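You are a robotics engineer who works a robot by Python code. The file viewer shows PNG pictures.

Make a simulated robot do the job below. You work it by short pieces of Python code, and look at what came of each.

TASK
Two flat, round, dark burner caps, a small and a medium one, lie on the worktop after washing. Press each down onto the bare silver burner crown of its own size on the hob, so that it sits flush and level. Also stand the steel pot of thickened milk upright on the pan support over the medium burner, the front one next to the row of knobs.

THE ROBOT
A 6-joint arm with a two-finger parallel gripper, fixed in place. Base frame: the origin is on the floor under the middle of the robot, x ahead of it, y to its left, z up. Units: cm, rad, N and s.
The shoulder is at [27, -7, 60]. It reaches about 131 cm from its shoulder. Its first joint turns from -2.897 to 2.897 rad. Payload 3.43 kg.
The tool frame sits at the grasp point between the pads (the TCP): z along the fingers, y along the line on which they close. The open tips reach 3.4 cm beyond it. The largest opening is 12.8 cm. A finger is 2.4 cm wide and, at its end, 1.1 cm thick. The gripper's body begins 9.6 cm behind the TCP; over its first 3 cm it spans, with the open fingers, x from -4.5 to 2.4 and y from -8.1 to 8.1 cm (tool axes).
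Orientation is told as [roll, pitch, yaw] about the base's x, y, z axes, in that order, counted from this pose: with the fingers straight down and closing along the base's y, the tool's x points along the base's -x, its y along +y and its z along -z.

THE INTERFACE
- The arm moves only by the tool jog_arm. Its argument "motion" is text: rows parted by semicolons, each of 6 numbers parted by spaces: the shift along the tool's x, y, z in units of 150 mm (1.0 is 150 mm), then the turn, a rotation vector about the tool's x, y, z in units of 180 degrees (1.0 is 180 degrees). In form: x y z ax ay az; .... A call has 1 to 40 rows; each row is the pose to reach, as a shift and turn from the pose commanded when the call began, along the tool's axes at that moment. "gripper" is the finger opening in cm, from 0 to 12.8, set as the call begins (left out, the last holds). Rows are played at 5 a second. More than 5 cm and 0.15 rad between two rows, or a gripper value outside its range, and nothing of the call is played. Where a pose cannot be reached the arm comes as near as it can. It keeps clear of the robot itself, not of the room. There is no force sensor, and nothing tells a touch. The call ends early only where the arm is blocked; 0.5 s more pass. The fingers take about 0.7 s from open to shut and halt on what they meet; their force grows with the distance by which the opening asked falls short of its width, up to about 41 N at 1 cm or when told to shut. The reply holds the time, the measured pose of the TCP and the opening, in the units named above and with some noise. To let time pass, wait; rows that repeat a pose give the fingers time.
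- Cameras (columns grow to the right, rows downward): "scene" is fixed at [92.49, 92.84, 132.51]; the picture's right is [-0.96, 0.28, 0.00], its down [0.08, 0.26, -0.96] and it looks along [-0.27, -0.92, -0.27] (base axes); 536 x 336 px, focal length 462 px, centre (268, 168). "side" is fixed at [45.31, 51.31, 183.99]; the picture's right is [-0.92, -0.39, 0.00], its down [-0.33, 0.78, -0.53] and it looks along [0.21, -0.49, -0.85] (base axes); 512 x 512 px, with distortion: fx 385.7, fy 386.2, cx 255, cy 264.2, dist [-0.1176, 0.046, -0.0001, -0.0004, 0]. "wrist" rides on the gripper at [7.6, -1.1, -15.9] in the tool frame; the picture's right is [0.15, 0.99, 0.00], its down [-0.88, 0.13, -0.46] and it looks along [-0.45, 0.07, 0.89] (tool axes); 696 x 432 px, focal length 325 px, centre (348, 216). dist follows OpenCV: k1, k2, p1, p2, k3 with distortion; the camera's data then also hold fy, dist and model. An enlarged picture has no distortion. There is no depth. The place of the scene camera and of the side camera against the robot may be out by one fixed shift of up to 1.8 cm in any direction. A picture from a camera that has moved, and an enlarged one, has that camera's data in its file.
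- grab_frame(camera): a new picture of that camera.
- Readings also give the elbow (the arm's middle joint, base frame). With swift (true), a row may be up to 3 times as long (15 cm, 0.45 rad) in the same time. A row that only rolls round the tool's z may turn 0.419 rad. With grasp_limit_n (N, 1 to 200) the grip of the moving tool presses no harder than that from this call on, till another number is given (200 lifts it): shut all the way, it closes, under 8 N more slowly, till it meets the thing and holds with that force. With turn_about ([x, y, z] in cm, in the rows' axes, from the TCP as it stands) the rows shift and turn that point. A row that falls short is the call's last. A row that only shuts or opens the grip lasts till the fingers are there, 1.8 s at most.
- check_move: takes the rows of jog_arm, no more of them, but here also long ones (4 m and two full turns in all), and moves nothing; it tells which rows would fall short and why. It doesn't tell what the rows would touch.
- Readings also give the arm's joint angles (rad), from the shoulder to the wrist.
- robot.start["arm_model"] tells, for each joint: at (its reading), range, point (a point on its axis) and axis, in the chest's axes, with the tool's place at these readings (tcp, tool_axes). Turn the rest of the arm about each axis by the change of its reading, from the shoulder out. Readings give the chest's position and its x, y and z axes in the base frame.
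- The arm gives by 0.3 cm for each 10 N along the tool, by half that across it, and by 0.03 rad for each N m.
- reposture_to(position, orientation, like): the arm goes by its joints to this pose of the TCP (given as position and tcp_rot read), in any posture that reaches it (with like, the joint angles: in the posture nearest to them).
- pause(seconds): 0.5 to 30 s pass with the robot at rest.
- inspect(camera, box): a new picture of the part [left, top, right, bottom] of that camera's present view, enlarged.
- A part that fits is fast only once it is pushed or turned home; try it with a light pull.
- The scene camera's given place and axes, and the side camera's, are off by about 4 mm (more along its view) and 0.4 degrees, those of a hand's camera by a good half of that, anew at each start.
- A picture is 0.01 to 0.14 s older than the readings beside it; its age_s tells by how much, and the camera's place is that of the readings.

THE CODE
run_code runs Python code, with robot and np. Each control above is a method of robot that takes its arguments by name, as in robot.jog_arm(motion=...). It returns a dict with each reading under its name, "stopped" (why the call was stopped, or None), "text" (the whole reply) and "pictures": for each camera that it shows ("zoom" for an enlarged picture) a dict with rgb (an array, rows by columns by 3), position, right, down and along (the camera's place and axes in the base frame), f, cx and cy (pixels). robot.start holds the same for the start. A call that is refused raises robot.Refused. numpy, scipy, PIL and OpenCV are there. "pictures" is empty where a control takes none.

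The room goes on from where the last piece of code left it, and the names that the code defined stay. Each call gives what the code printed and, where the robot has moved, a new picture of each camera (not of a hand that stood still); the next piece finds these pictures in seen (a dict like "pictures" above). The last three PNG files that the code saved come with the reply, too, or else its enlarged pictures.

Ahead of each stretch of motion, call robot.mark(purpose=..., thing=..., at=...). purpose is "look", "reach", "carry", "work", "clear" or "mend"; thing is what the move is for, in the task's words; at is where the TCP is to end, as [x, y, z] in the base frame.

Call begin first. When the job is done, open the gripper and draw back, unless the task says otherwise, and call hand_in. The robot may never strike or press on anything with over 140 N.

Request:
begin()

```text
The code runs in /workdir/runs/start0.
time: 0.0
position: [46.82, 33.91, 115.69]
tcp_rot: [0.005, 0.001, 0.001]
grip_width: 12.77
joint angles: [-1.121, -0.033, 0.0, 1.19, 0.002, 1.983, 1.122]
elbow: [28.24, -4.64, 117.54]
chest position: [27.03, 0.06, 59.9]
chest axes: [[1.0, 0.0, -0.0013], [0.0, 1.0, -0.0001], [0.0013, 0.0001, 1.0]]
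at 0 s; pictures: scene, wrist, side
```

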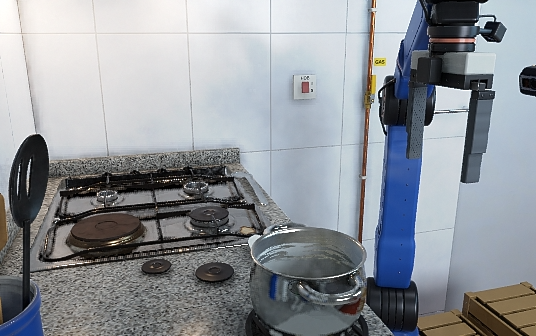

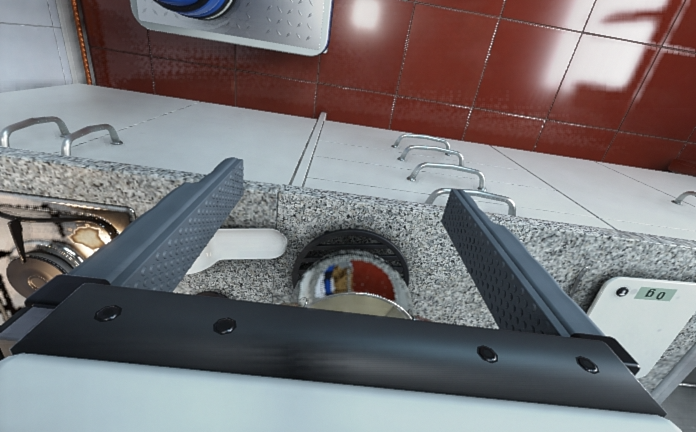

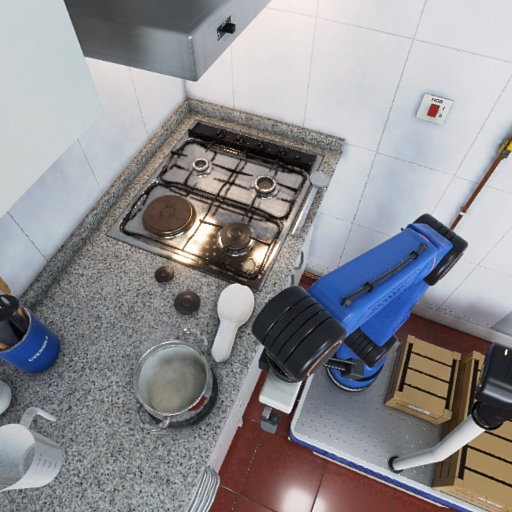

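```python
import json
from PIL import Image
print({k:(v if k!='pictures' else None) for k,v in robot.start.items()})
for c,p in robot.start['pictures'].items():
    print(c,{k:v for k,v in p.items() if k!='rgb'})
a=robot.inspect(camera='side',box=[100,100,340,340])
b=robot.inspect(camera='side',box=[115,270,275,430])
c=robot.inspect(camera='scene',box=[20,140,290,310])
```

```text
{'stopped': None, 'text': 'time: 0.0\nposition: [46.82, 33.91, 115.69]\ntcp_rot: [0.005, 0.001, 0.001]\ngrip_width: 12.77\njoint angles: [-1.121, -0.033, 0.0, 1.19, 0.002, 1.983, 1.122]\nelbow: [28.24, -4.64, 117.54]\nchest position: [27.03, 0.06, 59.9]\nchest axes: [[1.0, 0.0, -0.0013], [0.0, 1.0, -0.0001], [0.0013, 0.0001, 1.0]]', 'time': 0.0, 'position': [46.82, 33.91, 115.69], 'tcp_rot': [0.005, 0.001, 0.001], 'grip_width': 12.77, 'joint angles': [-1.121, -0.033, 0.0, 1.19, 0.002, 1.983, 1.122], 'elbow': [28.24, -4.64, 117.54], 'chest position': [27.03, 0.06, 59.9], 'chest axes': [[1.0, 0.0, -0.0013], [0.0, 1.0, -0.0001], [0.0013, 0.0001, 1.0]], 'pictures': None, 'arm_model': {'at': [-1.1212, -0.03386, 0.0, 1.19031, 0.00192, 1.98234, 1.12137], 'range': [[-2.86234, 2.86234], [-1.46608, 2.05949], [0.0, 0.0], [0.03491, 2.56563], [-2.86234, 2.86234], [-2.00713, 2.00713], [-3.00197, 3.00197]], 'point': [[-0.05, -7.01, -16.35], [-0.08, -7.01, 0.15], [-0.35, -7.53, 17.32], [0.96, -4.72, 57.51], [6.37, 6.51, 67.91], [19.54, 33.85, 81.28], [19.55, 33.87, 74.28]], 'axis': [[0.0013, 0.0001, -1.0], [-0.9006, 0.4346, -0.0011], [0.0, 0.0, 0.0], [-0.9006, 0.4346, -0.0011], [0.3973, 0.8244, 0.4031], [-0.901, 0.4339, 0.0007], [0.0008, 0.0033, -1.0]], 'slides': [False, False, False, False, False, False, False], 'tcp': [19.56, 33.93, 56.18], 'tool_axes': [[-1.0, -0.0006, -0.0008], [-0.0006, 1.0, 0.0033], [0.0008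, 0.0033, -1.0]]}}
scene {'position': array([ 92.49,  92.84, 132.51]), 'right': array([-0.9585,  0.285 ,  0.    ]), 'down': array([ 0.0781,  0.2626, -0.9617]), 'along': array([-0.2741, -0.9218, -0.274 ]), 'f': 461.6, 'cx': 268.0, 'cy': 168.0, 'age_s': 0.039}
wrist {'position': array([ 39.27,  32.78, 131.78]), 'right': array([-0.1472,  0.9891,  0.0015]), 'down': array([0.8813, 0.1305, 0.4541]), 'along': array([ 0.4491,  0.0681, -0.8909]), 'f': 325.2, 'cx': 348.0, 'cy': 216.0, 'age_s': 0.053}
side {'position': array([ 45.31,  51.31, 183.99]), 'right': array([-0.9199, -0.3921,  0.    ]), 'down': array([-0.3329,  0.7811, -0.5282]), 'along': array([ 0.2071, -0.4859, -0.8491]), 'f': 385.7, 'cx': 255.0, 'cy': 264.2, 'fy': 386.2, 'dist': array([-1.176e-01,  4.600e-02, -1.000e-04, -4.000e-04,  0.000e+00]), 'model': 'radial', 'age_s': 0.03}
at 0 s; pictures: 002_zoom.png, 003_zoom.png, 004_zoom.png
```

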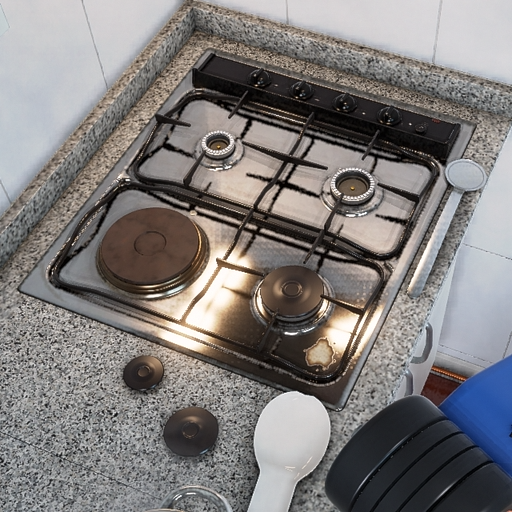

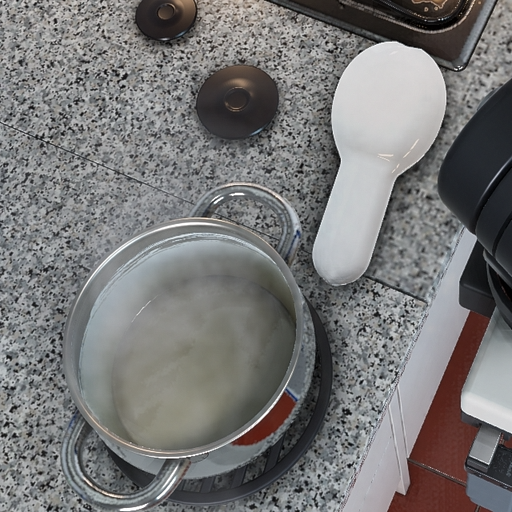

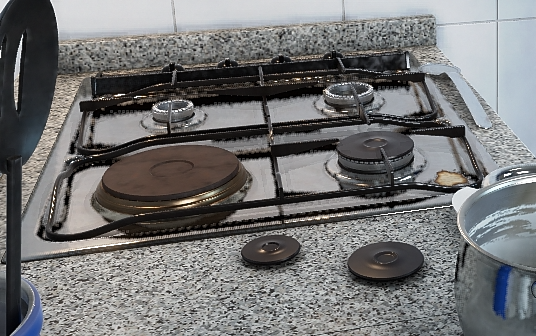

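```python
Z={}
def zoom(name,cam,box):
    r=robot.inspect(camera=cam,box=box)
    p=r['pictures']['zoom']; Z[name]=p
    Image.fromarray(p['rgb']).save(name+'.png')
    print(name,p['rgb'].shape,{k:v for k,v in p.items() if k!='rgb'})
    return p
zoom('s_crowns','side',[180,130,290,220])
zoom('c_crowns','scene',[85,165,225,225])
zoom('c_caps','scene',[130,240,250,300])
```

```text
s_crowns (512, 512, 3) {'position': array([ 45.31,  51.31, 183.99]), 'right': array([-0.9199, -0.3921,  0.    ]), 'down': array([-0.3329,  0.7811, -0.5282]), 'along': array([ 0.2071, -0.4859, -0.8491]), 'f': 1764.5, 'cx': 349.1, 'cy': 669.3, 'age_s': 0.03}
c_crowns (336, 536, 3) {'position': array([ 92.49,  92.84, 132.51]), 'right': array([-0.9585,  0.285 ,  0.    ]), 'down': array([ 0.0781,  0.2626, -0.9617]), 'along': array([-0.2741, -0.9218, -0.274 ]), 'f': 1767.2, 'cx': 700.6, 'cy': 64.6, 'age_s': 0.039}
c_caps (336, 536, 3) {'position': array([ 92.49,  92.84, 132.51]), 'right': array([-0.9585,  0.285 ,  0.    ]), 'down': array([ 0.0781,  0.2626, -0.9617]), 'along': array([-0.2741, -0.9218, -0.274 ]), 'f': 2061.7, 'cx': 616.4, 'cy': -287.6, 'age_s': 0.039}
at 0 s; pictures: s_crowns.png, c_crowns.png, c_caps.png
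```

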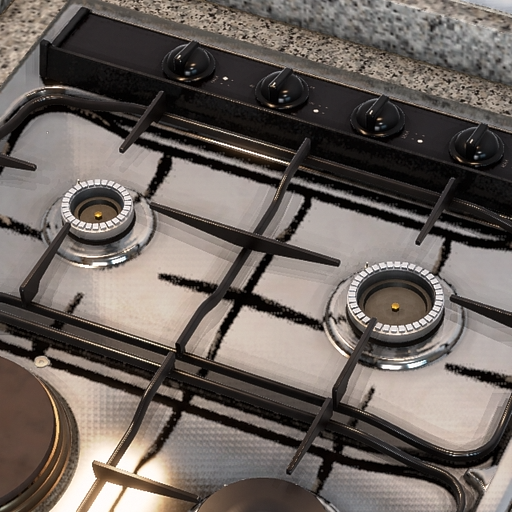

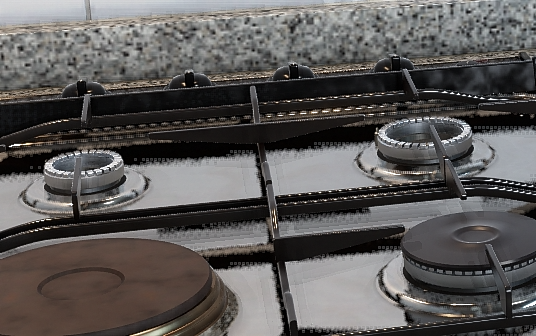

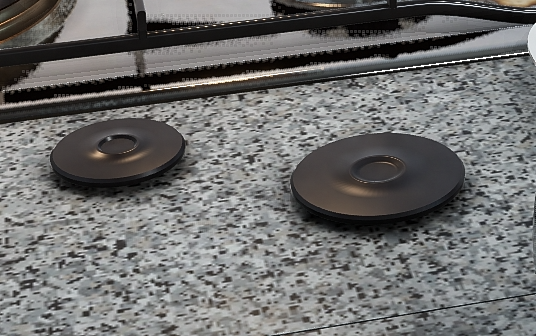

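```python
zoom('s_caps','side',[140,250,220,330])
zoom('c_pot','scene',[230,205,400,336])
zoom('s_pot','side',[120,320,235,435])
```

```text
s_caps (512, 512, 3) {'position': array([ 45.31,  51.31, 183.99]), 'right': array([-0.9199, -0.3921,  0.    ]), 'down': array([-0.3329,  0.7811, -0.5282]), 'along': array([ 0.2071, -0.4859, -0.8491]), 'f': 2422.3, 'cx': 732.0, 'cy': 91.7, 'age_s': 0.03}
c_pot (336, 536, 3) {'position': array([ 92.49,  92.84, 132.51]), 'right': array([-0.9585,  0.285 ,  0.    ]), 'down': array([ 0.0781,  0.2626, -0.9617]), 'along': array([-0.2741, -0.9218, -0.274 ]), 'f': 1183.9, 'cx': 147.5, 'cy': -94.9, 'age_s': 0.039}
s_pot (512, 512, 3) {'position': array([ 45.31,  51.31, 183.99]), 'right': array([-0.9199, -0.3921,  0.    ]), 'down': array([-0.3329,  0.7811, -0.5282]), 'along': array([ 0.2071, -0.4859, -0.8491]), 'f': 1634.0, 'cx': 594.5, 'cy': -236.8, 'age_s': 0.03}
at 0 s; pictures: s_caps.png, c_pot.png, s_pot.png
```

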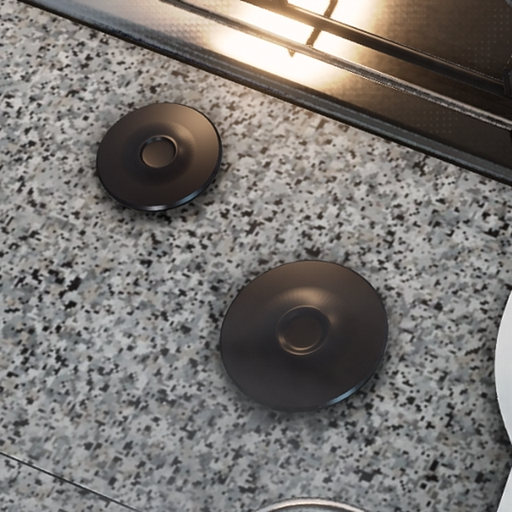

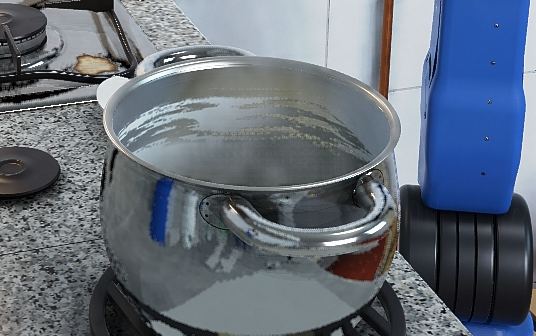

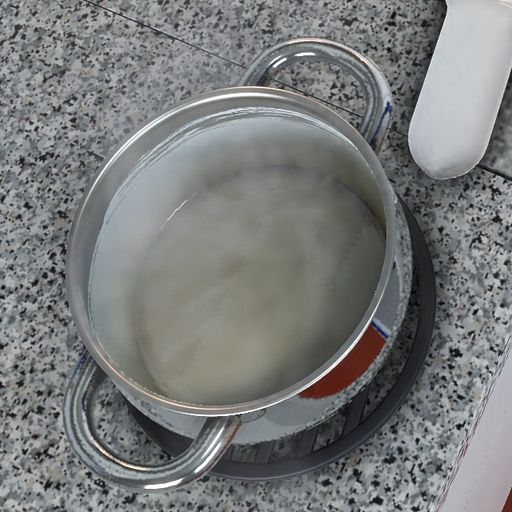

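```python
def ray(p,u,v):
    if isinstance(p,str): p=Z[p]
    if 'dist' in p and p.get('dist') is not None:
        import cv2
        K=np.array([[p['f'],0,p['cx']],[0,p['fy'],p['cy']],[0,0,1]])
        x,y=cv2.undistortPoints(np.array([[[u,v]]],float),K,np.array(p['dist']))[0,0]
    else:
        x=(u-p['cx'])/p['f'];y=(v-p['cy'])/p['f']
    d=np.array(p['along'])+x*np.array(p['right'])+y*np.array(p['down'])
    return np.array(p['position'],float),d/np.linalg.norm(d)
def tri(*obs):
    A=np.zeros((3,3));b=np.zeros(3);rs=[ray(*o) for o in obs]
    for o,d in rs:
        M=np.eye(3)-np.outer(d,d);A+=M;b+=M@o
    x=np.linalg.solve(A,b)
    return x.round(2),[round(float(np.linalg.norm(np.cross(x-o,d))),2) for o,d in rs]
def onz(p,u,v,z):
    o,d=ray(p,u,v);return (o+d*(z-o[2])/d[2])
def proj(p,X):
    if isinstance(p,str): p=Z[p]
    d=np.array(X,float)-p['position']
    zz=d@p['along']
    return np.stack([p['cx']+p['f']*(d@p['right'])/zz,p['cy']+p['f']*(d@p['down'])/zz],-1)
print('smallcap',tri(('s_caps',158,151),('c_caps',118,144)))
print('medcap',tri(('s_caps',302,330),('c_caps',378,168)))
print('small crown',tri(('s_crowns',97,205),('c_crowns',83,164)))
print('med crown',tri(('s_crowns',395,297),('c_crowns',423,132)))
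print('knob4',tri(('s_crowns',481,134),('c_crowns',394,57)))
print('knob1',tri(('s_crowns',191,52),('c_crowns',82,82)))
print('tip',tri(('s_crowns',340,263),('c_crowns',366,116)))
from scipy.optimize import least_squares
def fitcircle(obs,x0):
    # obs: list of (pic,[pts]); horizontal circle
    def res(x):
        r=[]
        for p,pts in obs:
            for u,v in pts:
                q=onz(p,u,v,x[2]); r.append(np.hypot(q[0]-x[0],q[1]-x[1])-x[3])
        return r
    s=least_squares(res,x0);return s.x.round(2),np.abs(s.fun).max().round(2)
print('rim',fitcircle([('s_pot',[(250,87),(66,270),(200,416),(398,230),(330,112),(90,355),(345,360),(130,140)]),('c_pot',[(102,120),(400,128),(240,57),(260,193),(160,70),(340,72),(160,174),(350,178)])],[65,25,100,10]))
print('smallcap',fitcircle([('s_caps',[(96,163),(222,150),(168,102),(150,207),(115,122),(205,188)]),('c_caps',[(50,158),(186,141),(120,118),(115,181)])],[80,0,90,3]))
print('medcap',fitcircle([('s_caps',[(219,340),(388,326),(310,260),(296,410),(245,285),(365,380)]),('c_caps',[(290,180),(465,170),(380,132),(375,216)])],[70,0,90,3]))
print('smallcrown',fitcircle([('s_crowns',[(61,207),(134,204),(99,178),(96,233)]),('c_crowns',[(43,168),(124,161),(83,150),(85,178)])],[80,-40,90,3]))
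print('medcrown',fitcircle([('s_crowns',[(346,297),(445,298),(397,261),(394,336)]),('c_crowns',[(374,135),(472,130),(423,117),(423,148)])],[60,-40,90,3]))
```

```text
smallcap (array([90.25, 10.99, 90.96]), [0.05, 0.05])
medcap (array([80.08, 16.32, 91.03]), [0.06, 0.06])
small crown (array([100.48, -30.9 ,  92.15]), [0.05, 0.05])
med crown (array([ 76.86, -30.88,  92.3 ]), [0.05, 0.05])
knob4 (array([ 76.82, -47.55,  93.5 ]), [0.07, 0.07])
knob1 (array([100.93, -47.66,  93.31]), [0.18, 0.18])
tip (array([ 80.98, -30.8 ,  93.96]), [0.03, 0.03])
rim (array([ 70.25,  37.83, 103.67,   8.06]), np.float64(0.24))
smallcap (array([90.25, 10.99, 90.73,  2.79]), np.float64(0.11))
medcap (array([80.08, 16.34, 90.82,  3.57]), np.float64(0.06))
smallcrown (array([100.39, -30.81,  92.23,   2.83]), np.float64(0.32))
medcrown (array([ 76.81, -30.75,  92.35,   3.57]), np.float64(0.16))
at 0 s; pictures: none, as the robot has not moved
```

```python
zoom('c_grip','scene',[380,60,536,200])
zoom('s_grip','side',[235,365,315,445])
zoom('w0','wrist',[130,130,560,330])
```

```text
c_grip (336, 536, 3) {'position': array([ 92.49,  92.84, 132.51]), 'right': array([-0.9585,  0.285 ,  0.    ]), 'down': array([ 0.0781,  0.2626, -0.9617]), 'along': array([-0.2741, -0.9218, -0.274 ]), 'f': 1107.8, 'cx': -107.2, 'cy': 259.2, 'age_s': 0.039}
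s_grip (512, 512, 3) {'position': array([ 45.31,  51.31, 183.99]), 'right': array([-0.9199, -0.3921,  0.    ]), 'down': array([-0.3329,  0.7811, -0.5282]), 'along': array([ 0.2071, -0.4859, -0.8491]), 'f': 2347.7, 'cx': 130.2, 'cy': -618.2, 'age_s': 0.03}
w0 (432, 696, 3) {'position': array([ 39.27,  32.78, 131.78]), 'right': array([-0.1472,  0.9891,  0.0015]), 'down': array([0.8813, 0.1305, 0.4541]), 'along': array([ 0.4491,  0.0681, -0.8909]), 'f': 526.3, 'cx': 352.9, 'cy': 193.3, 'age_s': 0.053}
at 0 s; pictures: c_grip.png, s_grip.png, w0.png
```

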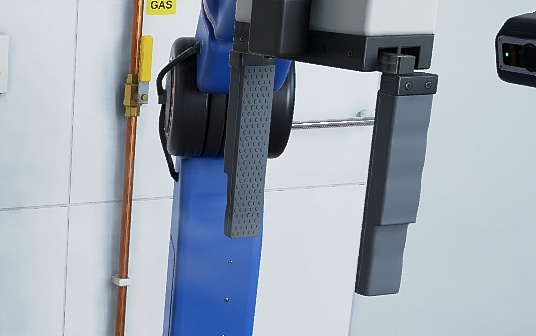

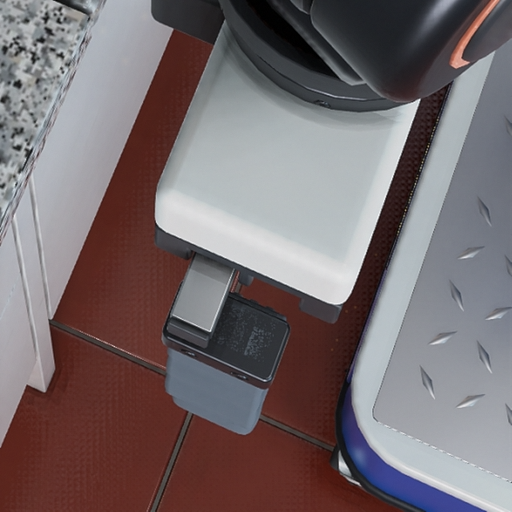

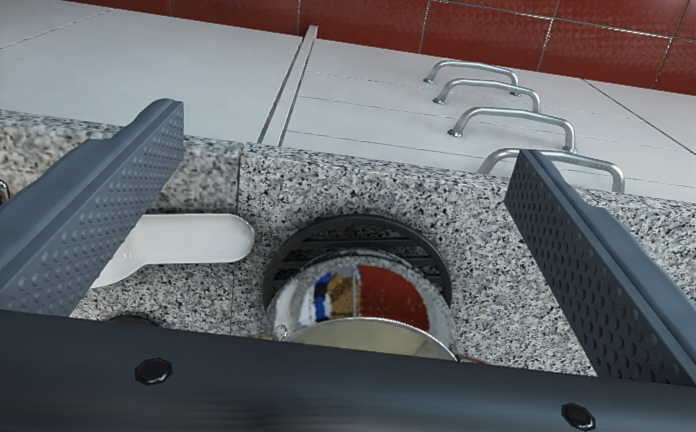

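```python
from scipy.spatial.transform import Rotation as Rot
from PIL import ImageDraw
R0=np.diag([-1.,1,-1])
def Rof(rpy): return Rot.from_euler('xyz',rpy).as_matrix()@R0
P=np.array(robot.start['position']);R=Rof(robot.start['tcp_rot'])
for nm in ['c_grip','s_grip','w0']:
    print(nm)
    for sy in (-1,1):
        for yy in (6.39,7.49):
            print(sy,yy,[proj(nm,P+R@np.array([sx*1.2,sy*yy,3.4])).round(1) for sx in (-1,1)])
zoom('c_tip1','scene',[395,140,435,170]);zoom('c_tip2','scene',[450,160,490,190]); zoom('s_tip','side',[250,405,290,445])
for nm in ['c_tip1','c_tip2','s_tip']:
    im=Image.fromarray(Z[nm]['rgb']);d=ImageDraw.Draw(im)
    for sy in (-1,1):
        pts=[tuple(proj(nm,P+R@np.array([sx*1.2,sy*yy,3.4]))) for sx,yy in [(-1,6.39),(1,6.39),(1,7.49),(-1,7.49),(-1,6.39)]]
        d.line(pts,fill=(255,0,0)); print(nm,np.round(pts,1).tolist())
    im.save(nm+'.png')
```

```text
c_grip
-1 6.39 [array([234.1, 242.9]), array([263.7, 240.4])]
-1 7.49 [array([225.3, 239.2]), array([254.6, 236.7])]
1 6.39 [array([356.2, 295.2]), array([389.7, 291.7])]
1 7.49 [array([368.8, 300.6]), array([402.7, 297. ])]
s_grip
-1 6.39 [array([349.6, -26. ]), array([422.6,   3.8])]
-1 7.49 [array([361.8, -57.7]), array([434.3, -28.3])]
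1 6.39 [array([194.4, 379.6]), array([273.2, 415.3])]
1 7.49 [array([179.7, 418.1]), array([259. , 454.4])]
w0
-1 6.39 [array([189.7, 147.2]), array([190.1,  88.8])]
-1 7.49 [array([161.7, 143.4]), array([160.6,  84.5])]
1 6.39 [array([501.3, 189.7]), array([518. , 135.7])]
1 7.49 [array([527.1, 193.2]), array([545. , 139.6])]
c_tip1 (336, 536, 3) {'position': array([ 92.49,  92.84, 132.51]), 'right': array([-0.9585,  0.285 ,  0.    ]), 'down': array([ 0.0781,  0.2626, -0.9617]), 'along': array([-0.2741, -0.9218, -0.274 ]), 'f': 5169.7, 'cx': -1378.4, 'cy': 313.6, 'age_s': 0.039}
c_tip2 (336, 536, 3) {'position': array([ 92.49,  92.84, 132.51]), 'right': array([-0.9585,  0.285 ,  0.    ]), 'down': array([ 0.0781,  0.2626, -0.9617]), 'along': array([-0.2741, -0.9218, -0.274 ]), 'f': 5169.7, 'cx': -1994.4, 'cy': 89.6, 'age_s': 0.039}
s_tip (512, 512, 3) {'position': array([ 45.31,  51.31, 183.99]), 'right': array([-0.9199, -0.3921,  0.    ]), 'down': array([-0.3329,  0.7811, -0.5282]), 'along': array([ 0.2071, -0.4859, -0.8491]), 'f': 4650.9, 'cx': 70.0, 'cy': -1722.6, 'age_s': 0.03}
c_tip1 [[214.4, 237.7], [352.3, 225.8], [309.8, 208.6], [173.3, 220.1], [214.4, 237.7]]
c_tip1 [[784.0, 481.6], [940.7, 465.2], [1001.2, 489.9], [842.7, 506.8], [784.0, 481.6]]
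c_tip2 [[-401.6, 13.7], [-263.7, 1.8], [-306.2, -15.4], [-442.7, -3.9], [-401.6, 13.7]]
c_tip2 [[168.0, 257.6], [324.7, 241.2], [385.2, 265.9], [226.7, 282.8], [168.0, 257.6]]
s_tip [[504.7, -549.5], [649.3, -490.4], [672.5, -554.0], [528.7, -612.3], [504.7, -549.5]]
s_tip [[197.2, 254.1], [353.2, 324.8], [325.1, 402.2], [168.0, 330.3], [197.2, 254.1]]
at 0 s; pictures: c_tip1.png, c_tip2.png, s_tip.png
```

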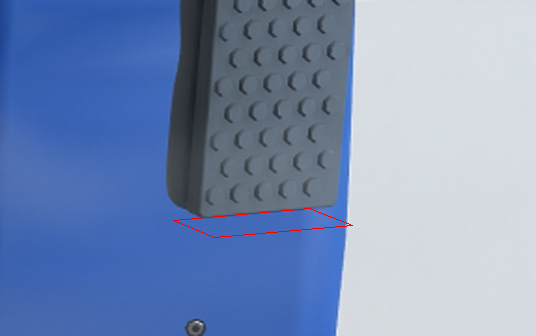

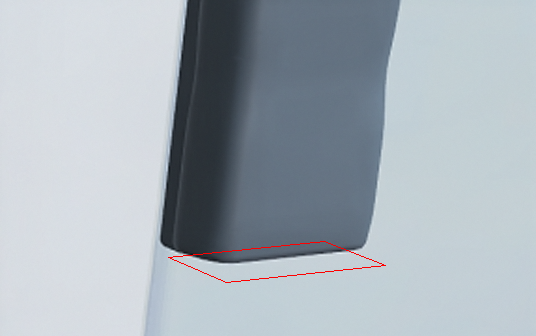

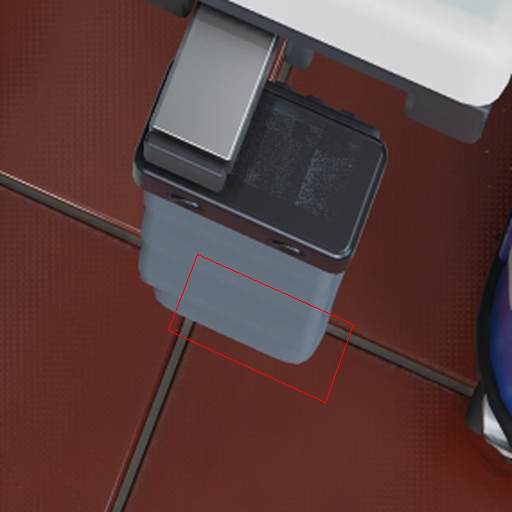

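```python
S=robot.start['pictures']
print('tip2 outer',tri(('c_tip2',297,254),('s_tip',229,337)), (P+R@np.array([0,7.49,3.4])).round(2))
print('edge wrist',[onz('w0',u,v,90).round(1) for u,v in [(30,113),(240,143),(470,172),(690,199)]])
print('edge side',[onz(S['side'],u,v,90.3).round(1) for u,v in [(248,365),(225,425),(344,142)]])
for z in (145,150,155,160,165):
    print(z,'hood',onz(S['side'],196,81,z).round(1),onz(S['side'],85,57,z).round(1),onz(S['side'],268,2,z).round(1),'cab',onz(S['side'],102,108,z).round(1),onz(S['side'],0,212,z).round(1))
print('wall corner',onz(S['side'],187,99,95).round(1),onz(S['side'],20,300,95).round(1))
print('seam end',tri(('w0',241,143),(S['side'],248,364)))
print('spoon tip',tri(('w0',255,240),('s_pot',438,180)))
zoom('c_pot2','scene',[240,215,376,336])
zoom('s_small','side',[178,140,228,190])
zoom('s_med','side',[238,158,294,214])
```

```text
tip2 outer (array([ 47.07,  41.3 , 112.62]), [0.14, 0.14]) [ 46.81  41.42 112.33]
edge wrist [array([56.9,  8.5, 90. ]), array([57. , 25.8, 90. ]), array([56.8, 45.8, 90. ]), array([56.5, 66. , 90. ])]
edge side [array([58.2, 25.4, 90.3]), array([57.4, 40.6, 90.3]), array([ 58.9, -63.2,  90.3])]
145 hood [ 79.2  -1.8 145. ] [103.4  -1.4 145. ] [ 79.3 -35.9 145. ] cab [ 90.3  10.8 145. ] [ 90.2  35.  145. ]
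150 hood [ 74.9   5.  150. ] [ 96.    5.4 150. ] [ 74.9 -24.7 150. ] cab [ 84.5  16.  150. ] [ 84.5  37.1 150. ]
155 hood [ 70.5  11.8 155. ] [ 88.5  12.1 155. ] [ 70.6 -13.5 155. ] cab [ 78.8  21.2 155. ] [ 78.7  39.2 155. ]
160 hood [ 66.2  18.6 160. ] [ 81.1  18.9 160. ] [ 66.2  -2.3 160. ] cab [ 73.   26.4 160. ] [ 73.   41.2 160. ]
165 hood [ 61.8  25.5 165. ] [ 73.6  25.6 165. ] [ 61.9   8.8 165. ] cab [ 67.2  31.6 165. ] [ 67.2  43.3 165. ]
wall corner [120.1 -57.8  95. ] [120.3  35.3  95. ]
seam end (array([58.57, 24.8 , 86.91]), [0.59, 0.59])
spoon tip (array([64.92, 28.03, 92.37]), [0.08, 0.08])
c_pot2 (336, 536, 3) {'position': array([ 92.49,  92.84, 132.51]), 'right': array([-0.9585,  0.285 ,  0.    ]), 'down': array([ 0.0781,  0.2626, -0.9617]), 'along': array([-0.2741, -0.9218, -0.274 ]), 'f': 1281.7, 'cx': 156.9, 'cy': -130.5, 'age_s': 0.039}
s_small (512, 512, 3) {'position': array([ 45.31,  51.31, 183.99]), 'right': array([-0.9199, -0.3921,  0.    ]), 'down': array([-0.3329,  0.7811, -0.5282]), 'along': array([ 0.2071, -0.4859, -0.8491]), 'f': 3828.7, 'cx': 778.5, 'cy': 1251.1, 'age_s': 0.03}
s_med (512, 512, 3) {'position': array([ 45.31,  51.31, 183.99]), 'right': array([-0.9199, -0.3921,  0.    ]), 'down': array([-0.3329,  0.7811, -0.5282]), 'along': array([ 0.2071, -0.4859, -0.8491]), 'f': 3473.5, 'cx': 155.7, 'cy': 964.3, 'age_s': 0.03}
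at 0 s; pictures: c_pot2.png, s_small.png, s_med.png
```

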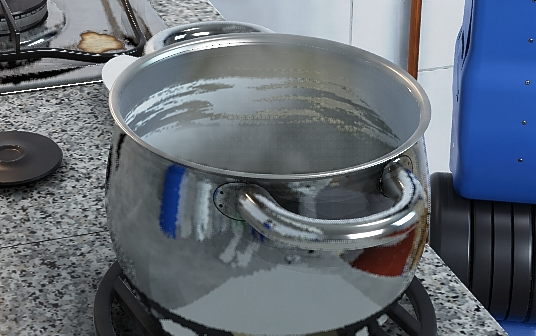

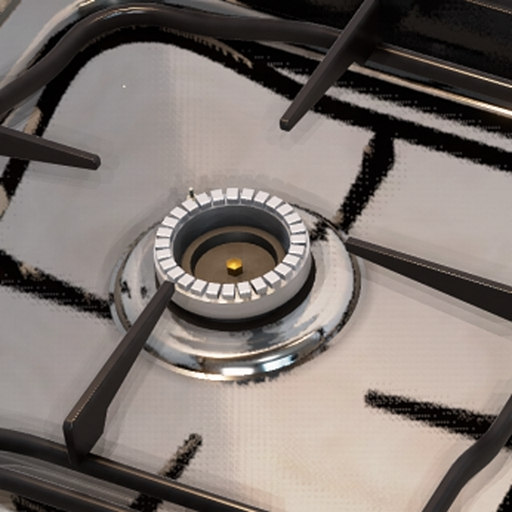

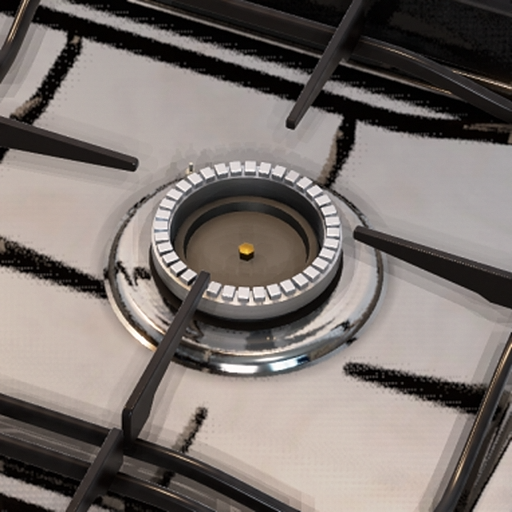

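```python
zoom('w_t1','wrist',[190,145,306,217]);zoom('w_t2','wrist',[410,170,526,242])
for nm in ['w_t1','w_t2']:
    im=Image.fromarray(Z[nm]['rgb']);d=ImageDraw.Draw(im)
    for sy in (-1,1):
        pts=[tuple(proj(nm,P+R@np.array([sx*1.2,sy*yy,3.4]))) for sx,yy in [(-1,6.39),(1,6.39),(1,7.49),(-1,7.49),(-1,6.39)]]
        d.line(pts,fill=(255,0,0)); print(nm,np.round(pts,1).tolist())
        for sx in (-1,1):
            d.line([tuple(proj(nm,P+R@np.array([sx*1.2,sy*6.39,zz]))) for zz in (3.4,-3)],fill=(255,255,0))
    im.save(nm+'.png')
for nm,pts in [('s_small',[(97,160),(286,125),(348,240),(167,285)]),('s_med',[(134,162),(291,123),(358,230),(204,274)])]:
    print([onz(nm,u,v,94.0).round(2) for u,v in pts])
print(onz('s_small',191,190,92.3),onz('s_med',190,165,92.3))
def ell(nm,pts,z):
    q=np.array([onz(nm,u,v,z)[:2] for u,v in pts])
    s=least_squares(lambda x:np.hypot(*(q-x[:2]).T)-x[2],[*q.mean(0),3]);return s.x.round(2),np.abs(s.fun).max().round(2)
print(ell('s_small',[(155,248),(308,238),(236,188),(230,299),(175,207),(290,275),(178,285),(290,204)],92.25))
print(ell('s_med',[(153,230),(340,232),(248,162),(245,303),(180,182),(315,281),(178,280),(315,184)],92.35))
```

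```text
w_t1 (432, 696, 3) {'position': array([ 39.27,  32.78, 131.78]), 'right': array([-0.1472,  0.9891,  0.0015]), 'down': array([0.8813, 0.1305, 0.4541]), 'along': array([ 0.4491,  0.0681, -0.8909]), 'f': 1951.0, 'cx': 948.0, 'cy': 426.0, 'age_s': 0.053}
w_t2 (432, 696, 3) {'position': array([ 39.27,  32.78, 131.78]), 'right': array([-0.1472,  0.9891,  0.0015]), 'down': array([0.8813, 0.1305, 0.4541]), 'along': array([ 0.4491,  0.0681, -0.8909]), 'f': 1951.0, 'cx': -372.0, 'cy': 276.0, 'age_s': 0.053}
w_t1 [[343.0, 255.2], [344.5, 38.5], [235.3, 22.9], [239.4, 241.1], [343.0, 255.2]]
w_t1 [[1498.2, 412.6], [1560.0, 212.5], [1660.1, 226.9], [1593.6, 425.6], [1498.2, 412.6]]
w_t2 [[-977.0, 105.2], [-975.5, -111.5], [-1084.7, -127.1], [-1080.6, 91.1], [-977.0, 105.2]]
w_t2 [[178.2, 262.6], [240.0, 62.5], [340.1, 76.9], [273.6, 275.6], [178.2, 262.6]]
[array([105.3 , -30.97,  94.  ]), array([100.22, -34.98,  94.  ]), array([ 95.84, -30.88,  94.  ]), array([100.38, -26.68,  94.  ])]
[array([ 81.17, -30.85,  94.  ]), array([ 76.74, -34.84,  94.  ]), array([ 72.63, -30.92,  94.  ]), array([ 76.81, -26.88,  94.  ])]
[102.78861088 -32.48568309  92.3       ] [ 79.91912485 -33.06548092  92.3       ]
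(array([100.4 , -30.83,   2.61]), np.float64(0.06))
(array([ 76.78, -30.81,   3.39]), np.float64(0.05))
at 0 s; pictures: w_t1.png, w_t2.png
```

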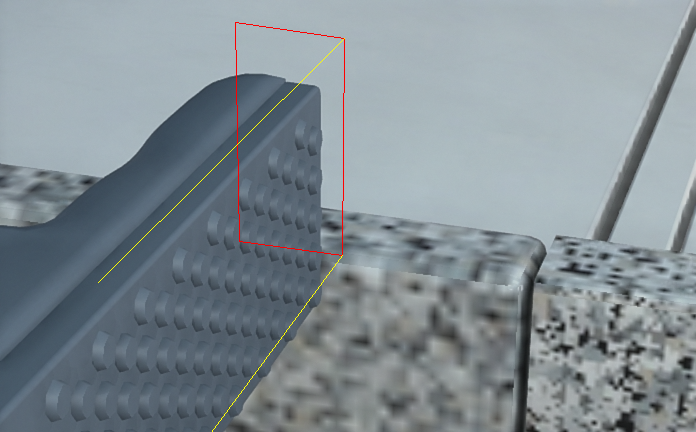

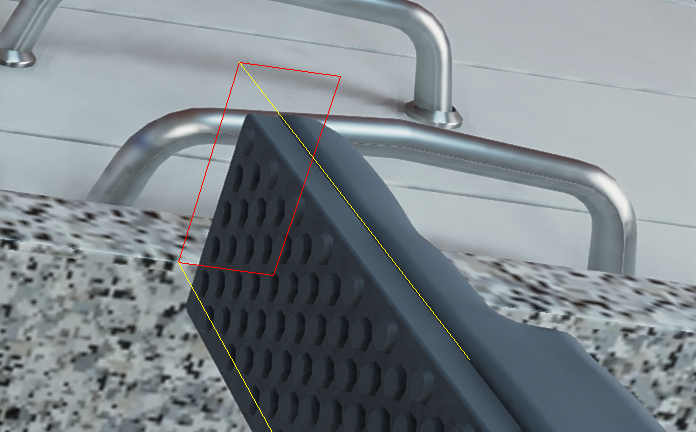

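```python
from scipy.spatial.transform import Slerp
st={'P':np.array(robot.start['position'],float),'R':R0.copy()}
LOG=[]
def Ry(yaw_deg): return Rof([0,0,np.radians(yaw_deg)])
def plan(wps,vmax=20.,acc=35.,blend=6.,wmax=0.6,hold=0):
    """wps: [(pos,R or None)], rounded corners, smooth speed; returns poses at 5 Hz"""
    Ps=[st['P']]+[np.array(w[0],float) for w in wps]
    Rs=[st['R']]
    for w in wps: Rs.append(Rs[-1] if w[1] is None else w[1])
    Rr=Rot.from_matrix(np.array(Rs)); k=vmax/wmax
    rv=(Rr*Rr[0].inv()).as_rotvec()
    Q=[np.r_[p,k*r] for p,r in zip(Ps,rv)]
    def nrm(d): return np.maximum(np.linalg.norm(d[...,:3],axis=-1),np.linalg.norm(d[...,3:],axis=-1))
    pts=[Q[0]]
    for i in range(1,len(Q)-1):
        a,b,c=Q[i-1:i+2];la,lc=nrm(a-b),nrm(c-b)
        bl=wps[i-1][2] if len(wps[i-1])>2 else blend
        p0=b+(a-b)*min(bl/la,0.5);p2=b+(c-b)*min(bl/lc,0.5)
        for t in np.linspace(0,1,20): pts.append((1-t)**2*p0+2*t*(1-t)*b+t*t*p2)
    pts.append(Q[-1]);pts=np.array(pts)
    s=np.r_[0,np.cumsum(nrm(np.diff(pts,axis=0))+1e-9)];L=s[-1]
    v=min(vmax,np.sqrt(L*acc));ta=v/acc;T=L/v+ta
    n=max(1,int(np.ceil(T/0.2)));tt=np.arange(1,n+1)/n*T
    ss=np.where(tt<ta,.5*acc*tt**2,np.where(tt>T-ta,L-.5*acc*(T-tt)**2,v*(tt-ta/2)))
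    q=np.stack([np.interp(ss,s,pts[:,j]) for j in range(6)],1)
    out=[(x[:3],(Rot.from_rotvec(x[3:]/k)*Rr[0]).as_matrix()) for x in q]
    return out+[out[-1]]*hold
def rows(poses):
    o=[]
    for p,Rm in poses:
        d=st['R'].T@(p-st['P'])/15;r=Rot.from_matrix(st['R'].T@Rm).as_rotvec()/np.pi
        o.append(' '.join('%.5f'%x for x in np.r_[d,r]))
    return '; '.join(o)
def play(poses,**kw):
    r=robot.jog_arm(motion=rows(poses),**kw)
    st['P'],st['R']=poses[-1][0].copy(),poses[-1][1].copy()
    LOG.append(r)
    print('cmd',st['P'].round(2),Rot.from_matrix(st['R']@R0.T).as_euler('xyz').round(3),'| got',r['position'],r['tcp_rot'],'w',r['grip_width'],'t',r['time'],'stopped',r['stopped'])
    if r['stopped']: print(r['text'])
    return r
def chk(poses):
    r=robot.check_move(motion=rows(poses));print(r['text']);return r
RC=Ry(-45)
chk([(np.array(p,float),RC) for p in [(72,19,113),(90,11.2,100),(90,11.2,93.5),(90,11.2,103),(100.1,-30.6,103),(100.1,-30.6,95),(76.5,-30.6,95)]])
ps=plan([((73,19,114),Ry(-30),10),((90,11.2,105),RC,4),((90,11.2,99.5),RC)])
print(len(ps));print(np.array([p for p,_ in ps]).round(1))
```

```text
every row is in reach
17
[[ 47.4  33.6 115.7]
 [ 49.2  32.6 115.5]
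 [ 52.1  30.9 115.3]
 [ 55.5  29.  115.1]
 [ 58.9  27.  114.9]
 [ 62.4  25.1 114.7]
 [ 65.8  23.1 114.4]
 [ 69.2  21.2 113.9]
 [ 72.6  19.4 113.1]
 [ 76.   17.7 112. ]
 [ 79.3  16.1 110.6]
 [ 82.5  14.6 109. ]
 [ 85.7  13.2 107.3]
 [ 88.8  11.8 105.2]
 [ 90.   11.2 102.2]
 [ 90.   11.2 100.2]
 [ 90.   11.2  99.5]]
at 0 s; pictures: scene, wrist, side
```

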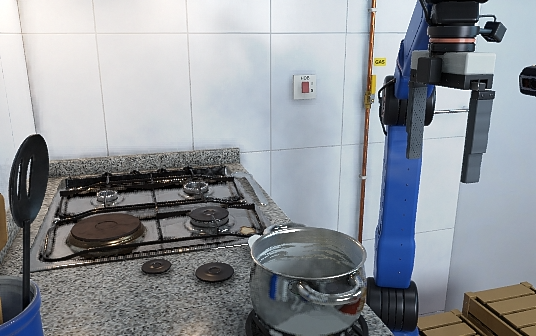

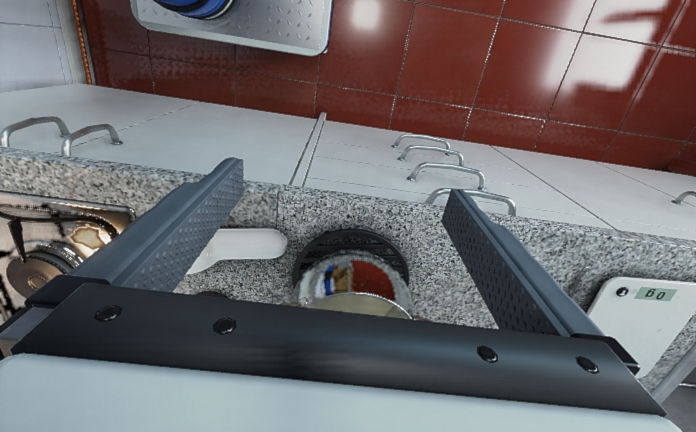

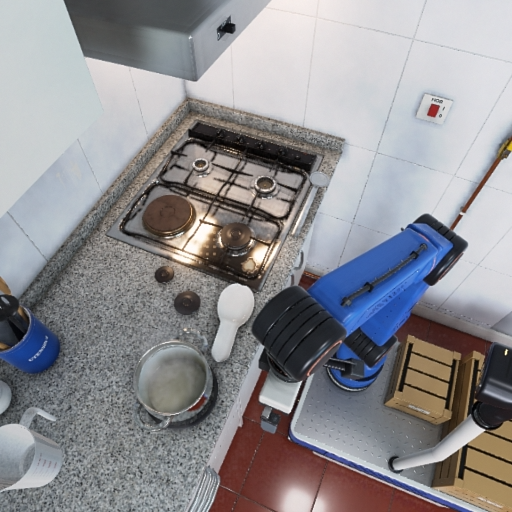

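```python
AM=robot.start['arm_model'];CP=np.array(robot.start['chest position']);CA=np.array(robot.start['chest axes']).T
def fk(q):
    Rm=np.eye(3);t=np.zeros(3);pts=[]
    for i in range(7):
        p=np.array(AM['point'][i]);a=np.array(AM['axis'][i])
        pts.append(CP+CA@(Rm@p+t))
        if np.linalg.norm(a)<.5: continue
        Ri=Rot.from_rotvec(a/np.linalg.norm(a)*(q[i]-AM['at'][i])).as_matrix()
        t=Rm@(p-Ri@p)+t;Rm=Rm@Ri
    return CP+CA@(Rm@np.array(AM['tcp'])+t),CA@Rm@np.array(AM['tool_axes']).T,np.array(pts)
def ik(p,Rm,q0):
    def res(q):
        a,b,_=fk(q);return np.r_[a-p,30*Rot.from_matrix(b@Rm.T).as_rotvec(),q[2]]
    return least_squares(res,q0).x
q=np.array(AM['at'])
for p,Rm in [((90,11.2,93.5),RC),((100.1,-30.6,95),RC),((80,16.5,93.5),RC),((76.5,-30.6,95),RC),((62,38,102),Ry(-90)),((68.5,-30.6,104),Ry(-90))]:
    q=ik(np.array(p),Rm,q);_,_,pts=fk(q)
    seg=np.linspace(pts[1],pts[3],50)
    d=np.hypot(np.maximum(57-seg[:,0],0),np.maximum(seg[:,2]-90,0)).min()
    print(p,q.round(2),'elbow',pts[3].round(1),'wrist',pts[5].round(1),'upper arm to edge',d.round(1))
```

```text
(90, 11.2, 93.5) [-0.28  0.22 -0.    1.37 -0.    1.55  1.07] elbow [ 43.1  -2.3 115. ] wrist [ 90.   11.2 118.6] upper arm to edge 20.4
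(100.1, -30.6, 95) [ 0.31  0.45 -0.    0.99 -0.    1.7   0.47] elbow [ 54.6 -15.9 109.6] wrist [100.1 -30.6 120.1] upper arm to edge 11.6
(80, 16.5, 93.5) [-0.42  0.08 -0.    1.54 -0.    1.52  1.2 ] elbow [ 35.2  -3.3 116.7] wrist [ 80.   16.5 118.6] upper arm to edge 25.4
(76.5, -30.6, 95) [ 0.45  0.03 -0.    1.58 -0.    1.54  0.34] elbow [ 32.4  -9.5 117.1] wrist [ 76.5 -30.6 120.1] upper arm to edge 27.1
(62, 38, 102) [-0.91  0.08  0.    1.37 -0.    1.69  2.48] elbow [ 32.6   0.3 116.7] wrist [ 62.   38.  127.1] upper arm to edge 26.9
(68.5, -30.6, 104) [ 0.52 -0.07  0.    1.5  -0.    1.72  1.05] elbow [ 27.2  -7.1 117.5] wrist [ 68.5 -30.6 129.1] upper arm to edge 29.9
at 0 s; pictures: none, as the robot has not moved
```

```python
robot.mark(purpose='reach',thing='small burner cap',at=[90,11.2,93.5])
r=play(ps,gripper=8.5)
W1=r['pictures']['wrist'];Z['W1']=W1
zoom('w1_cap','wrist',[278,110,418,200])
zoom('c1','scene',[100,200,220,290])
```

```text
cmd [90.  11.2 99.5] [ 0.     0.    -0.785] | got [89.85, 11.49, 99.62] [0.005, 0.006, -0.786] w 8.55 t 4.5 stopped None
Traceback (most recent call last):
  File "code11", line 4, in <module>
    W1=r['pictures']['wrist'];Z['W1']=W1
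       ~~~~~~~~~~~~~^^^^^^^^^
KeyError: 'wrist'
at 5 s; pictures: scene, wrist, side
```

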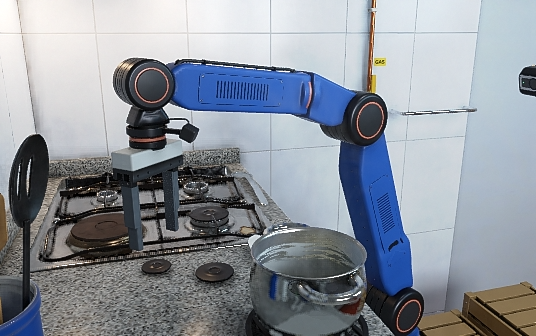

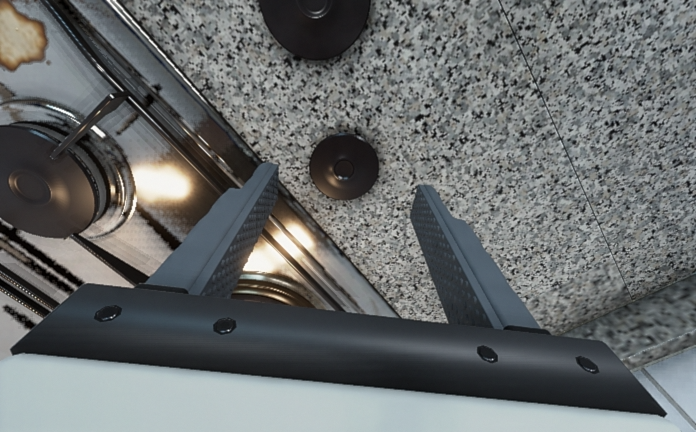

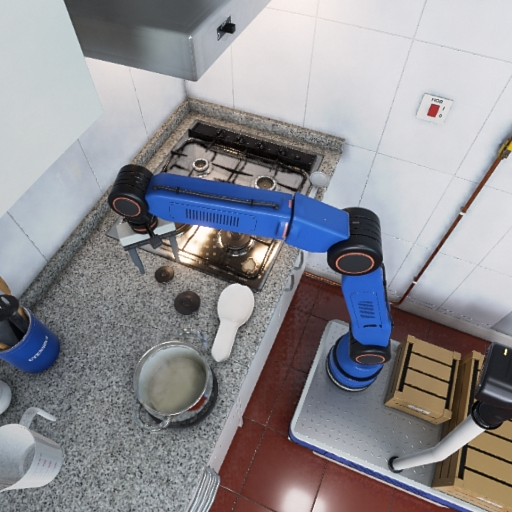

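```python
Z['W1']=seen['wrist'];Z['C1']=seen['scene'];Z['S1']=seen['side']
r=robot.grab_frame(camera='wrist');print(r['text']);print({k:v for k,v in r['pictures']['wrist'].items() if k!='rgb'})
zoom('w1_cap','wrist',[250,115,440,233])
zoom('c1','scene',[110,215,205,280])
zoom('s1','side',[115,215,200,300])
```

```text
taken
{'position': array([ 83.52,  16.01, 115.63]), 'right': array([0.5956, 0.8032, 0.0052]), 'down': array([ 0.7155, -0.5334,  0.4512]), 'along': array([ 0.3651, -0.265 , -0.8924]), 'f': 325.2, 'cx': 348.0, 'cy': 216.0, 'age_s': 0.053}
w1_cap (432, 696, 3) {'position': array([ 83.52,  16.01, 115.63]), 'right': array([0.5956, 0.8032, 0.0052]), 'down': array([ 0.7155, -0.5334,  0.4512]), 'along': array([ 0.3651, -0.265 , -0.8924]), 'f': 1190.5, 'cx': 359.0, 'cy': 369.8, 'age_s': 0.053}
c1 (336, 536, 3) {'position': array([ 92.49,  92.84, 132.51]), 'right': array([-0.9585,  0.285 ,  0.    ]), 'down': array([ 0.0781,  0.2626, -0.9617]), 'along': array([-0.2741, -0.9218, -0.274 ]), 'f': 2386.0, 'cx': 839.2, 'cy': -243.0, 'age_s': 0.039}
s1 (512, 512, 3) {'position': array([ 45.31,  51.31, 183.99]), 'right': array([-0.9199, -0.3921,  0.    ]), 'down': array([-0.3329,  0.7811, -0.5282]), 'along': array([ 0.2071, -0.4859, -0.8491]), 'f': 2265.8, 'cx': 835.9, 'cy': 296.1, 'age_s': 0.03}
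at 5 s; pictures: w1_cap.png, c1.png, s1.png
```

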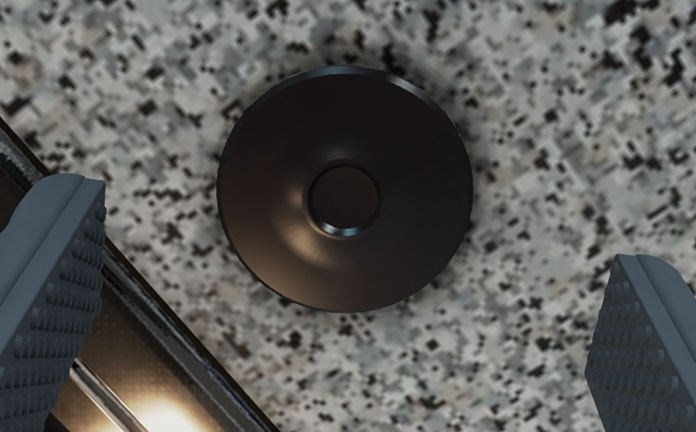

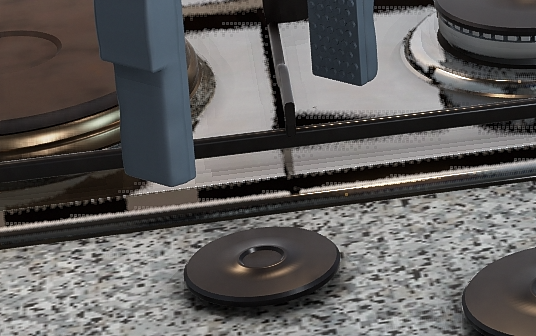

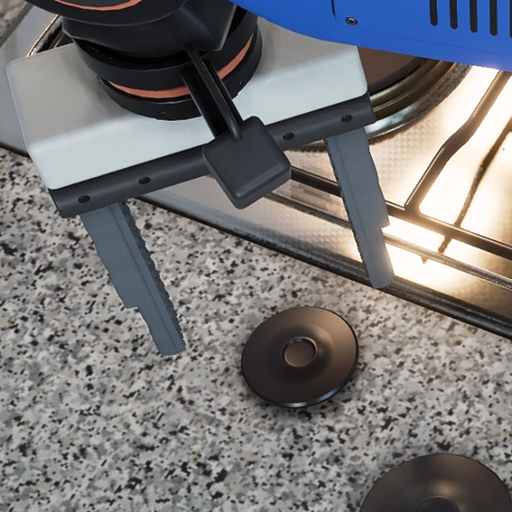

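```python
import cv2
def ortho(nm,x0,x1,y0,y1,z,res=0.04):
    xs=np.arange(x0,x1,res);ys=np.arange(y0,y1,res)
    X,Y=np.meshgrid(xs,ys);uv=proj(nm,np.stack([X,Y,np.full_like(X,z)],-1)).astype(np.float32)
    p=Z[nm] if isinstance(nm,str) else nm
    return cv2.remap(p['rgb'],uv[...,0]-.5,uv[...,1]-.5,cv2.INTER_LINEAR)
def g(im): 
    a=cv2.cvtColor(im,cv2.COLOR_RGB2GRAY).astype(np.float32);return cv2.GaussianBlur(a,(0,0),2)-cv2.GaussianBlur(a,(0,0),12)
def match(a,b,box,z,m=30,res=0.04):
    x0,x1,y0,y1=box
    A=g(ortho(a,x0,x1,y0,y1,z));B=g(ortho(b,x0-m*res,x1+m*res,y0-m*res,y1+m*res,z))
    c=cv2.matchTemplate(B,A,cv2.TM_CCOEFF_NORMED);_,mx,_,loc=cv2.minMaxLoc(c)
    return (np.array(loc)-m)*res,mx
def pt(a,b,box,z):
    d,mx=match(a,b,box,z);c=np.array([(box[0]+box[1])/2,(box[2]+box[3])/2,z])
    return tri((a,*proj(a,c)),(b,*proj(b,c+np.r_[d,0]))),d.round(2),round(mx,2)
for box in [(85,91,16,21),(84,87,8,14),(87,92,20,25)]:
    print('side-scene',pt('s_caps','c_caps',box,89.8))
    print('side-wrist',pt('s_caps','W1',box,89.8))
    print('scene-wrist',pt('c_caps','W1',box,89.8))
print('cap ctr wrist',[onz('w1_cap',343,198,z).round(2) for z in (90.5,90.75,91)])
zoom('c1a','scene',[122,228,158,256]);zoom('c1b','scene',[155,212,191,240]);zoom('s1b','side',[125,240,190,305])
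P1=np.array(LOG[-1]['position']);R1=Rof(LOG[-1]['tcp_rot'])
def drawtips(nm,P,R,w,off=(0,0,0),save=True):
    im=Image.fromarray(Z[nm]['rgb']);d=ImageDraw.Draw(im)
    for sy in (-1,1):
        pts=[tuple(proj(nm,P+np.array(off)+R@np.array([sx*1.1,sy*(w/2+yy),3.4]))) for sx,yy in [(-1,0.1),(1,0.1),(1,1.1),(-1,1.1),(-1,0.1)]]
        d.line(pts,fill=(255,0,0))
    im.save(nm+'.png')
for nm in ['c1a','c1b','s1b']: drawtips(nm,P1,R1,8.55)
```

```text
side-scene ((array([87.82, 18.63, 90.1 ]), [0.04, 0.04]), array([-0.24, -0.36]), 0.97)
side-wrist ((array([87.73, 18.59, 90.19]), [0.09, 0.09]), array([-0.28,  0.08]), 0.96)
scene-wrist ((array([87.97, 18.91, 90.02]), [0.05, 0.05]), array([-0.04,  0.44]), 0.98)
side-scene ((array([85.33, 11.16, 90.14]), [0.02, 0.02]), array([-0.24, -0.48]), 0.95)
side-wrist ((array([85.19, 11.17, 90.4 ]), [0.1, 0.1]), array([-0.32, -0.04]), 0.95)
scene-wrist ((array([85.49, 11.47, 90.04]), [0.05, 0.05]), array([-0.04,  0.44]), 0.96)
side-scene ((array([89.34, 22.6 , 90.07]), [0.03, 0.03]), array([-0.2 , -0.32]), 0.65)
side-wrist ((array([89.26, 22.58, 90.12]), [0.08, 0.08]), array([-0.24,  0.12]), 0.71)
scene-wrist ((array([89.46, 22.88, 90.01]), [0.05, 0.05]), array([-0.04,  0.44]), 0.71)
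cap ctr wrist [array([90.18, 10.79, 90.5 ]), array([90.12, 10.84, 90.75]), array([90.05, 10.9 , 91.  ])]
c1a (336, 536, 3) {'position': array([ 92.49,  92.84, 132.51]), 'right': array([-0.9585,  0.285 ,  0.    ]), 'down': array([ 0.0781,  0.2626, -0.9617]), 'along': array([-0.2741, -0.9218, -0.274 ]), 'f': 5538.9, 'cx': 1804.0, 'cy': -720.0, 'age_s': 0.039}
c1b (336, 536, 3) {'position': array([ 92.49,  92.84, 132.51]), 'right': array([-0.9585,  0.285 ,  0.    ]), 'down': array([ 0.0781,  0.2626, -0.9617]), 'along': array([-0.2741, -0.9218, -0.274 ]), 'f': 5538.9, 'cx': 1408.0, 'cy': -528.0, 'age_s': 0.039}
s1b (512, 512, 3) {'position': array([ 45.31,  51.31, 183.99]), 'right': array([-0.9199, -0.3921,  0.    ]), 'down': array([-0.3329,  0.7811, -0.5282]), 'along': array([ 0.2071, -0.4859, -0.8491]), 'f': 2965.3, 'cx': 1013.6, 'cy': 191.3, 'age_s': 0.03}
at 5 s; pictures: c1a.png, c1b.png, s1b.png
```

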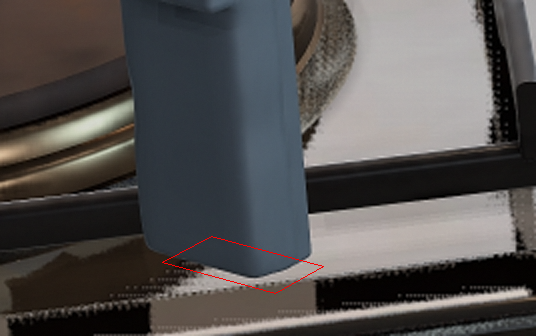

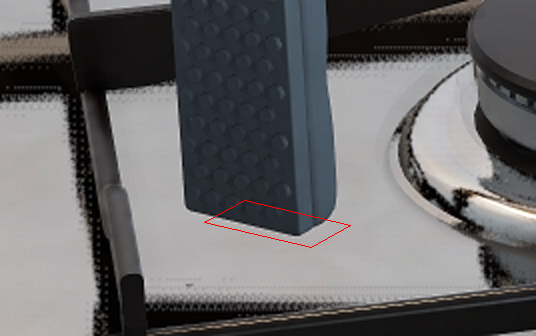

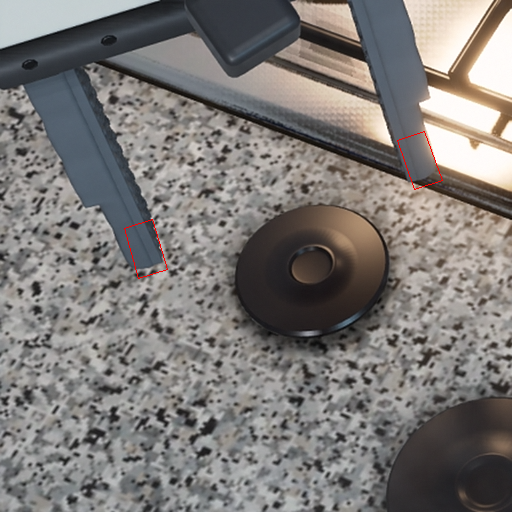

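```python
def sync(r):
    st['P']=np.array(r['position'],float);st['R']=Rof(r['tcp_rot'])
def fkr(r):
    a,b,_=fk(np.array(r['joint angles']));return a.round(2),Rot.from_matrix(b@R0.T).as_euler('xyz').round(4)
print(fkr(LOG[-1]))
st['P']=np.array(LOG[-1]['position'],float);st['R']=Rof([0.004,0.004,-0.786])
r=play(plan([((90.04,11.17,93.56),RC)],vmax=10,acc=20))
print(fkr(r))
zoom('w2','wrist',[260,140,436,250])
zoom('c2','scene',[120,240,195,287])
zoom('s2','side',[130,240,195,305])
```

```text
(array([89.61, 11.47, 99.96]), array([ 0.0046,  0.0033, -0.7874]))
cmd [90.04 11.17 93.56] [ 0.     0.    -0.785] | got [90.05, 11.18, 93.65] [-0.005, 0.002, -0.785] w 8.55 t 6.1 stopped None
(array([89.87, 11.02, 93.86]), array([-0.0058,  0.001 , -0.786 ]))
w2 (432, 696, 3) {'position': array([ 83.93,  15.64, 109.51]), 'right': array([ 0.596 ,  0.803 , -0.0054]), 'down': array([ 0.7171, -0.529 ,  0.4538]), 'along': array([ 0.3614, -0.2742, -0.8911]), 'f': 1277.0, 'cx': 348.0, 'cy': 298.5, 'age_s': 0.05}
c2 (336, 536, 3) {'position': array([ 92.49,  92.84, 132.51]), 'right': array([-0.9585,  0.285 ,  0.    ]), 'down': array([ 0.0781,  0.2626, -0.9617]), 'along': array([-0.2741, -0.9218, -0.274 ]), 'f': 3298.7, 'cx': 1057.7, 'cy': -514.5, 'age_s': 0.036}
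s2 (512, 512, 3) {'position': array([ 45.31,  51.31, 183.99]), 'right': array([-0.9199, -0.3921,  0.    ]), 'down': array([-0.3329,  0.7811, -0.5282]), 'along': array([ 0.2071, -0.4859, -0.8491]), 'f': 2969.3, 'cx': 975.0, 'cy': 191.2, 'age_s': 0.026}
at 6 s; pictures: scene, wrist, side, w2.png, c2.png, s2.png
```

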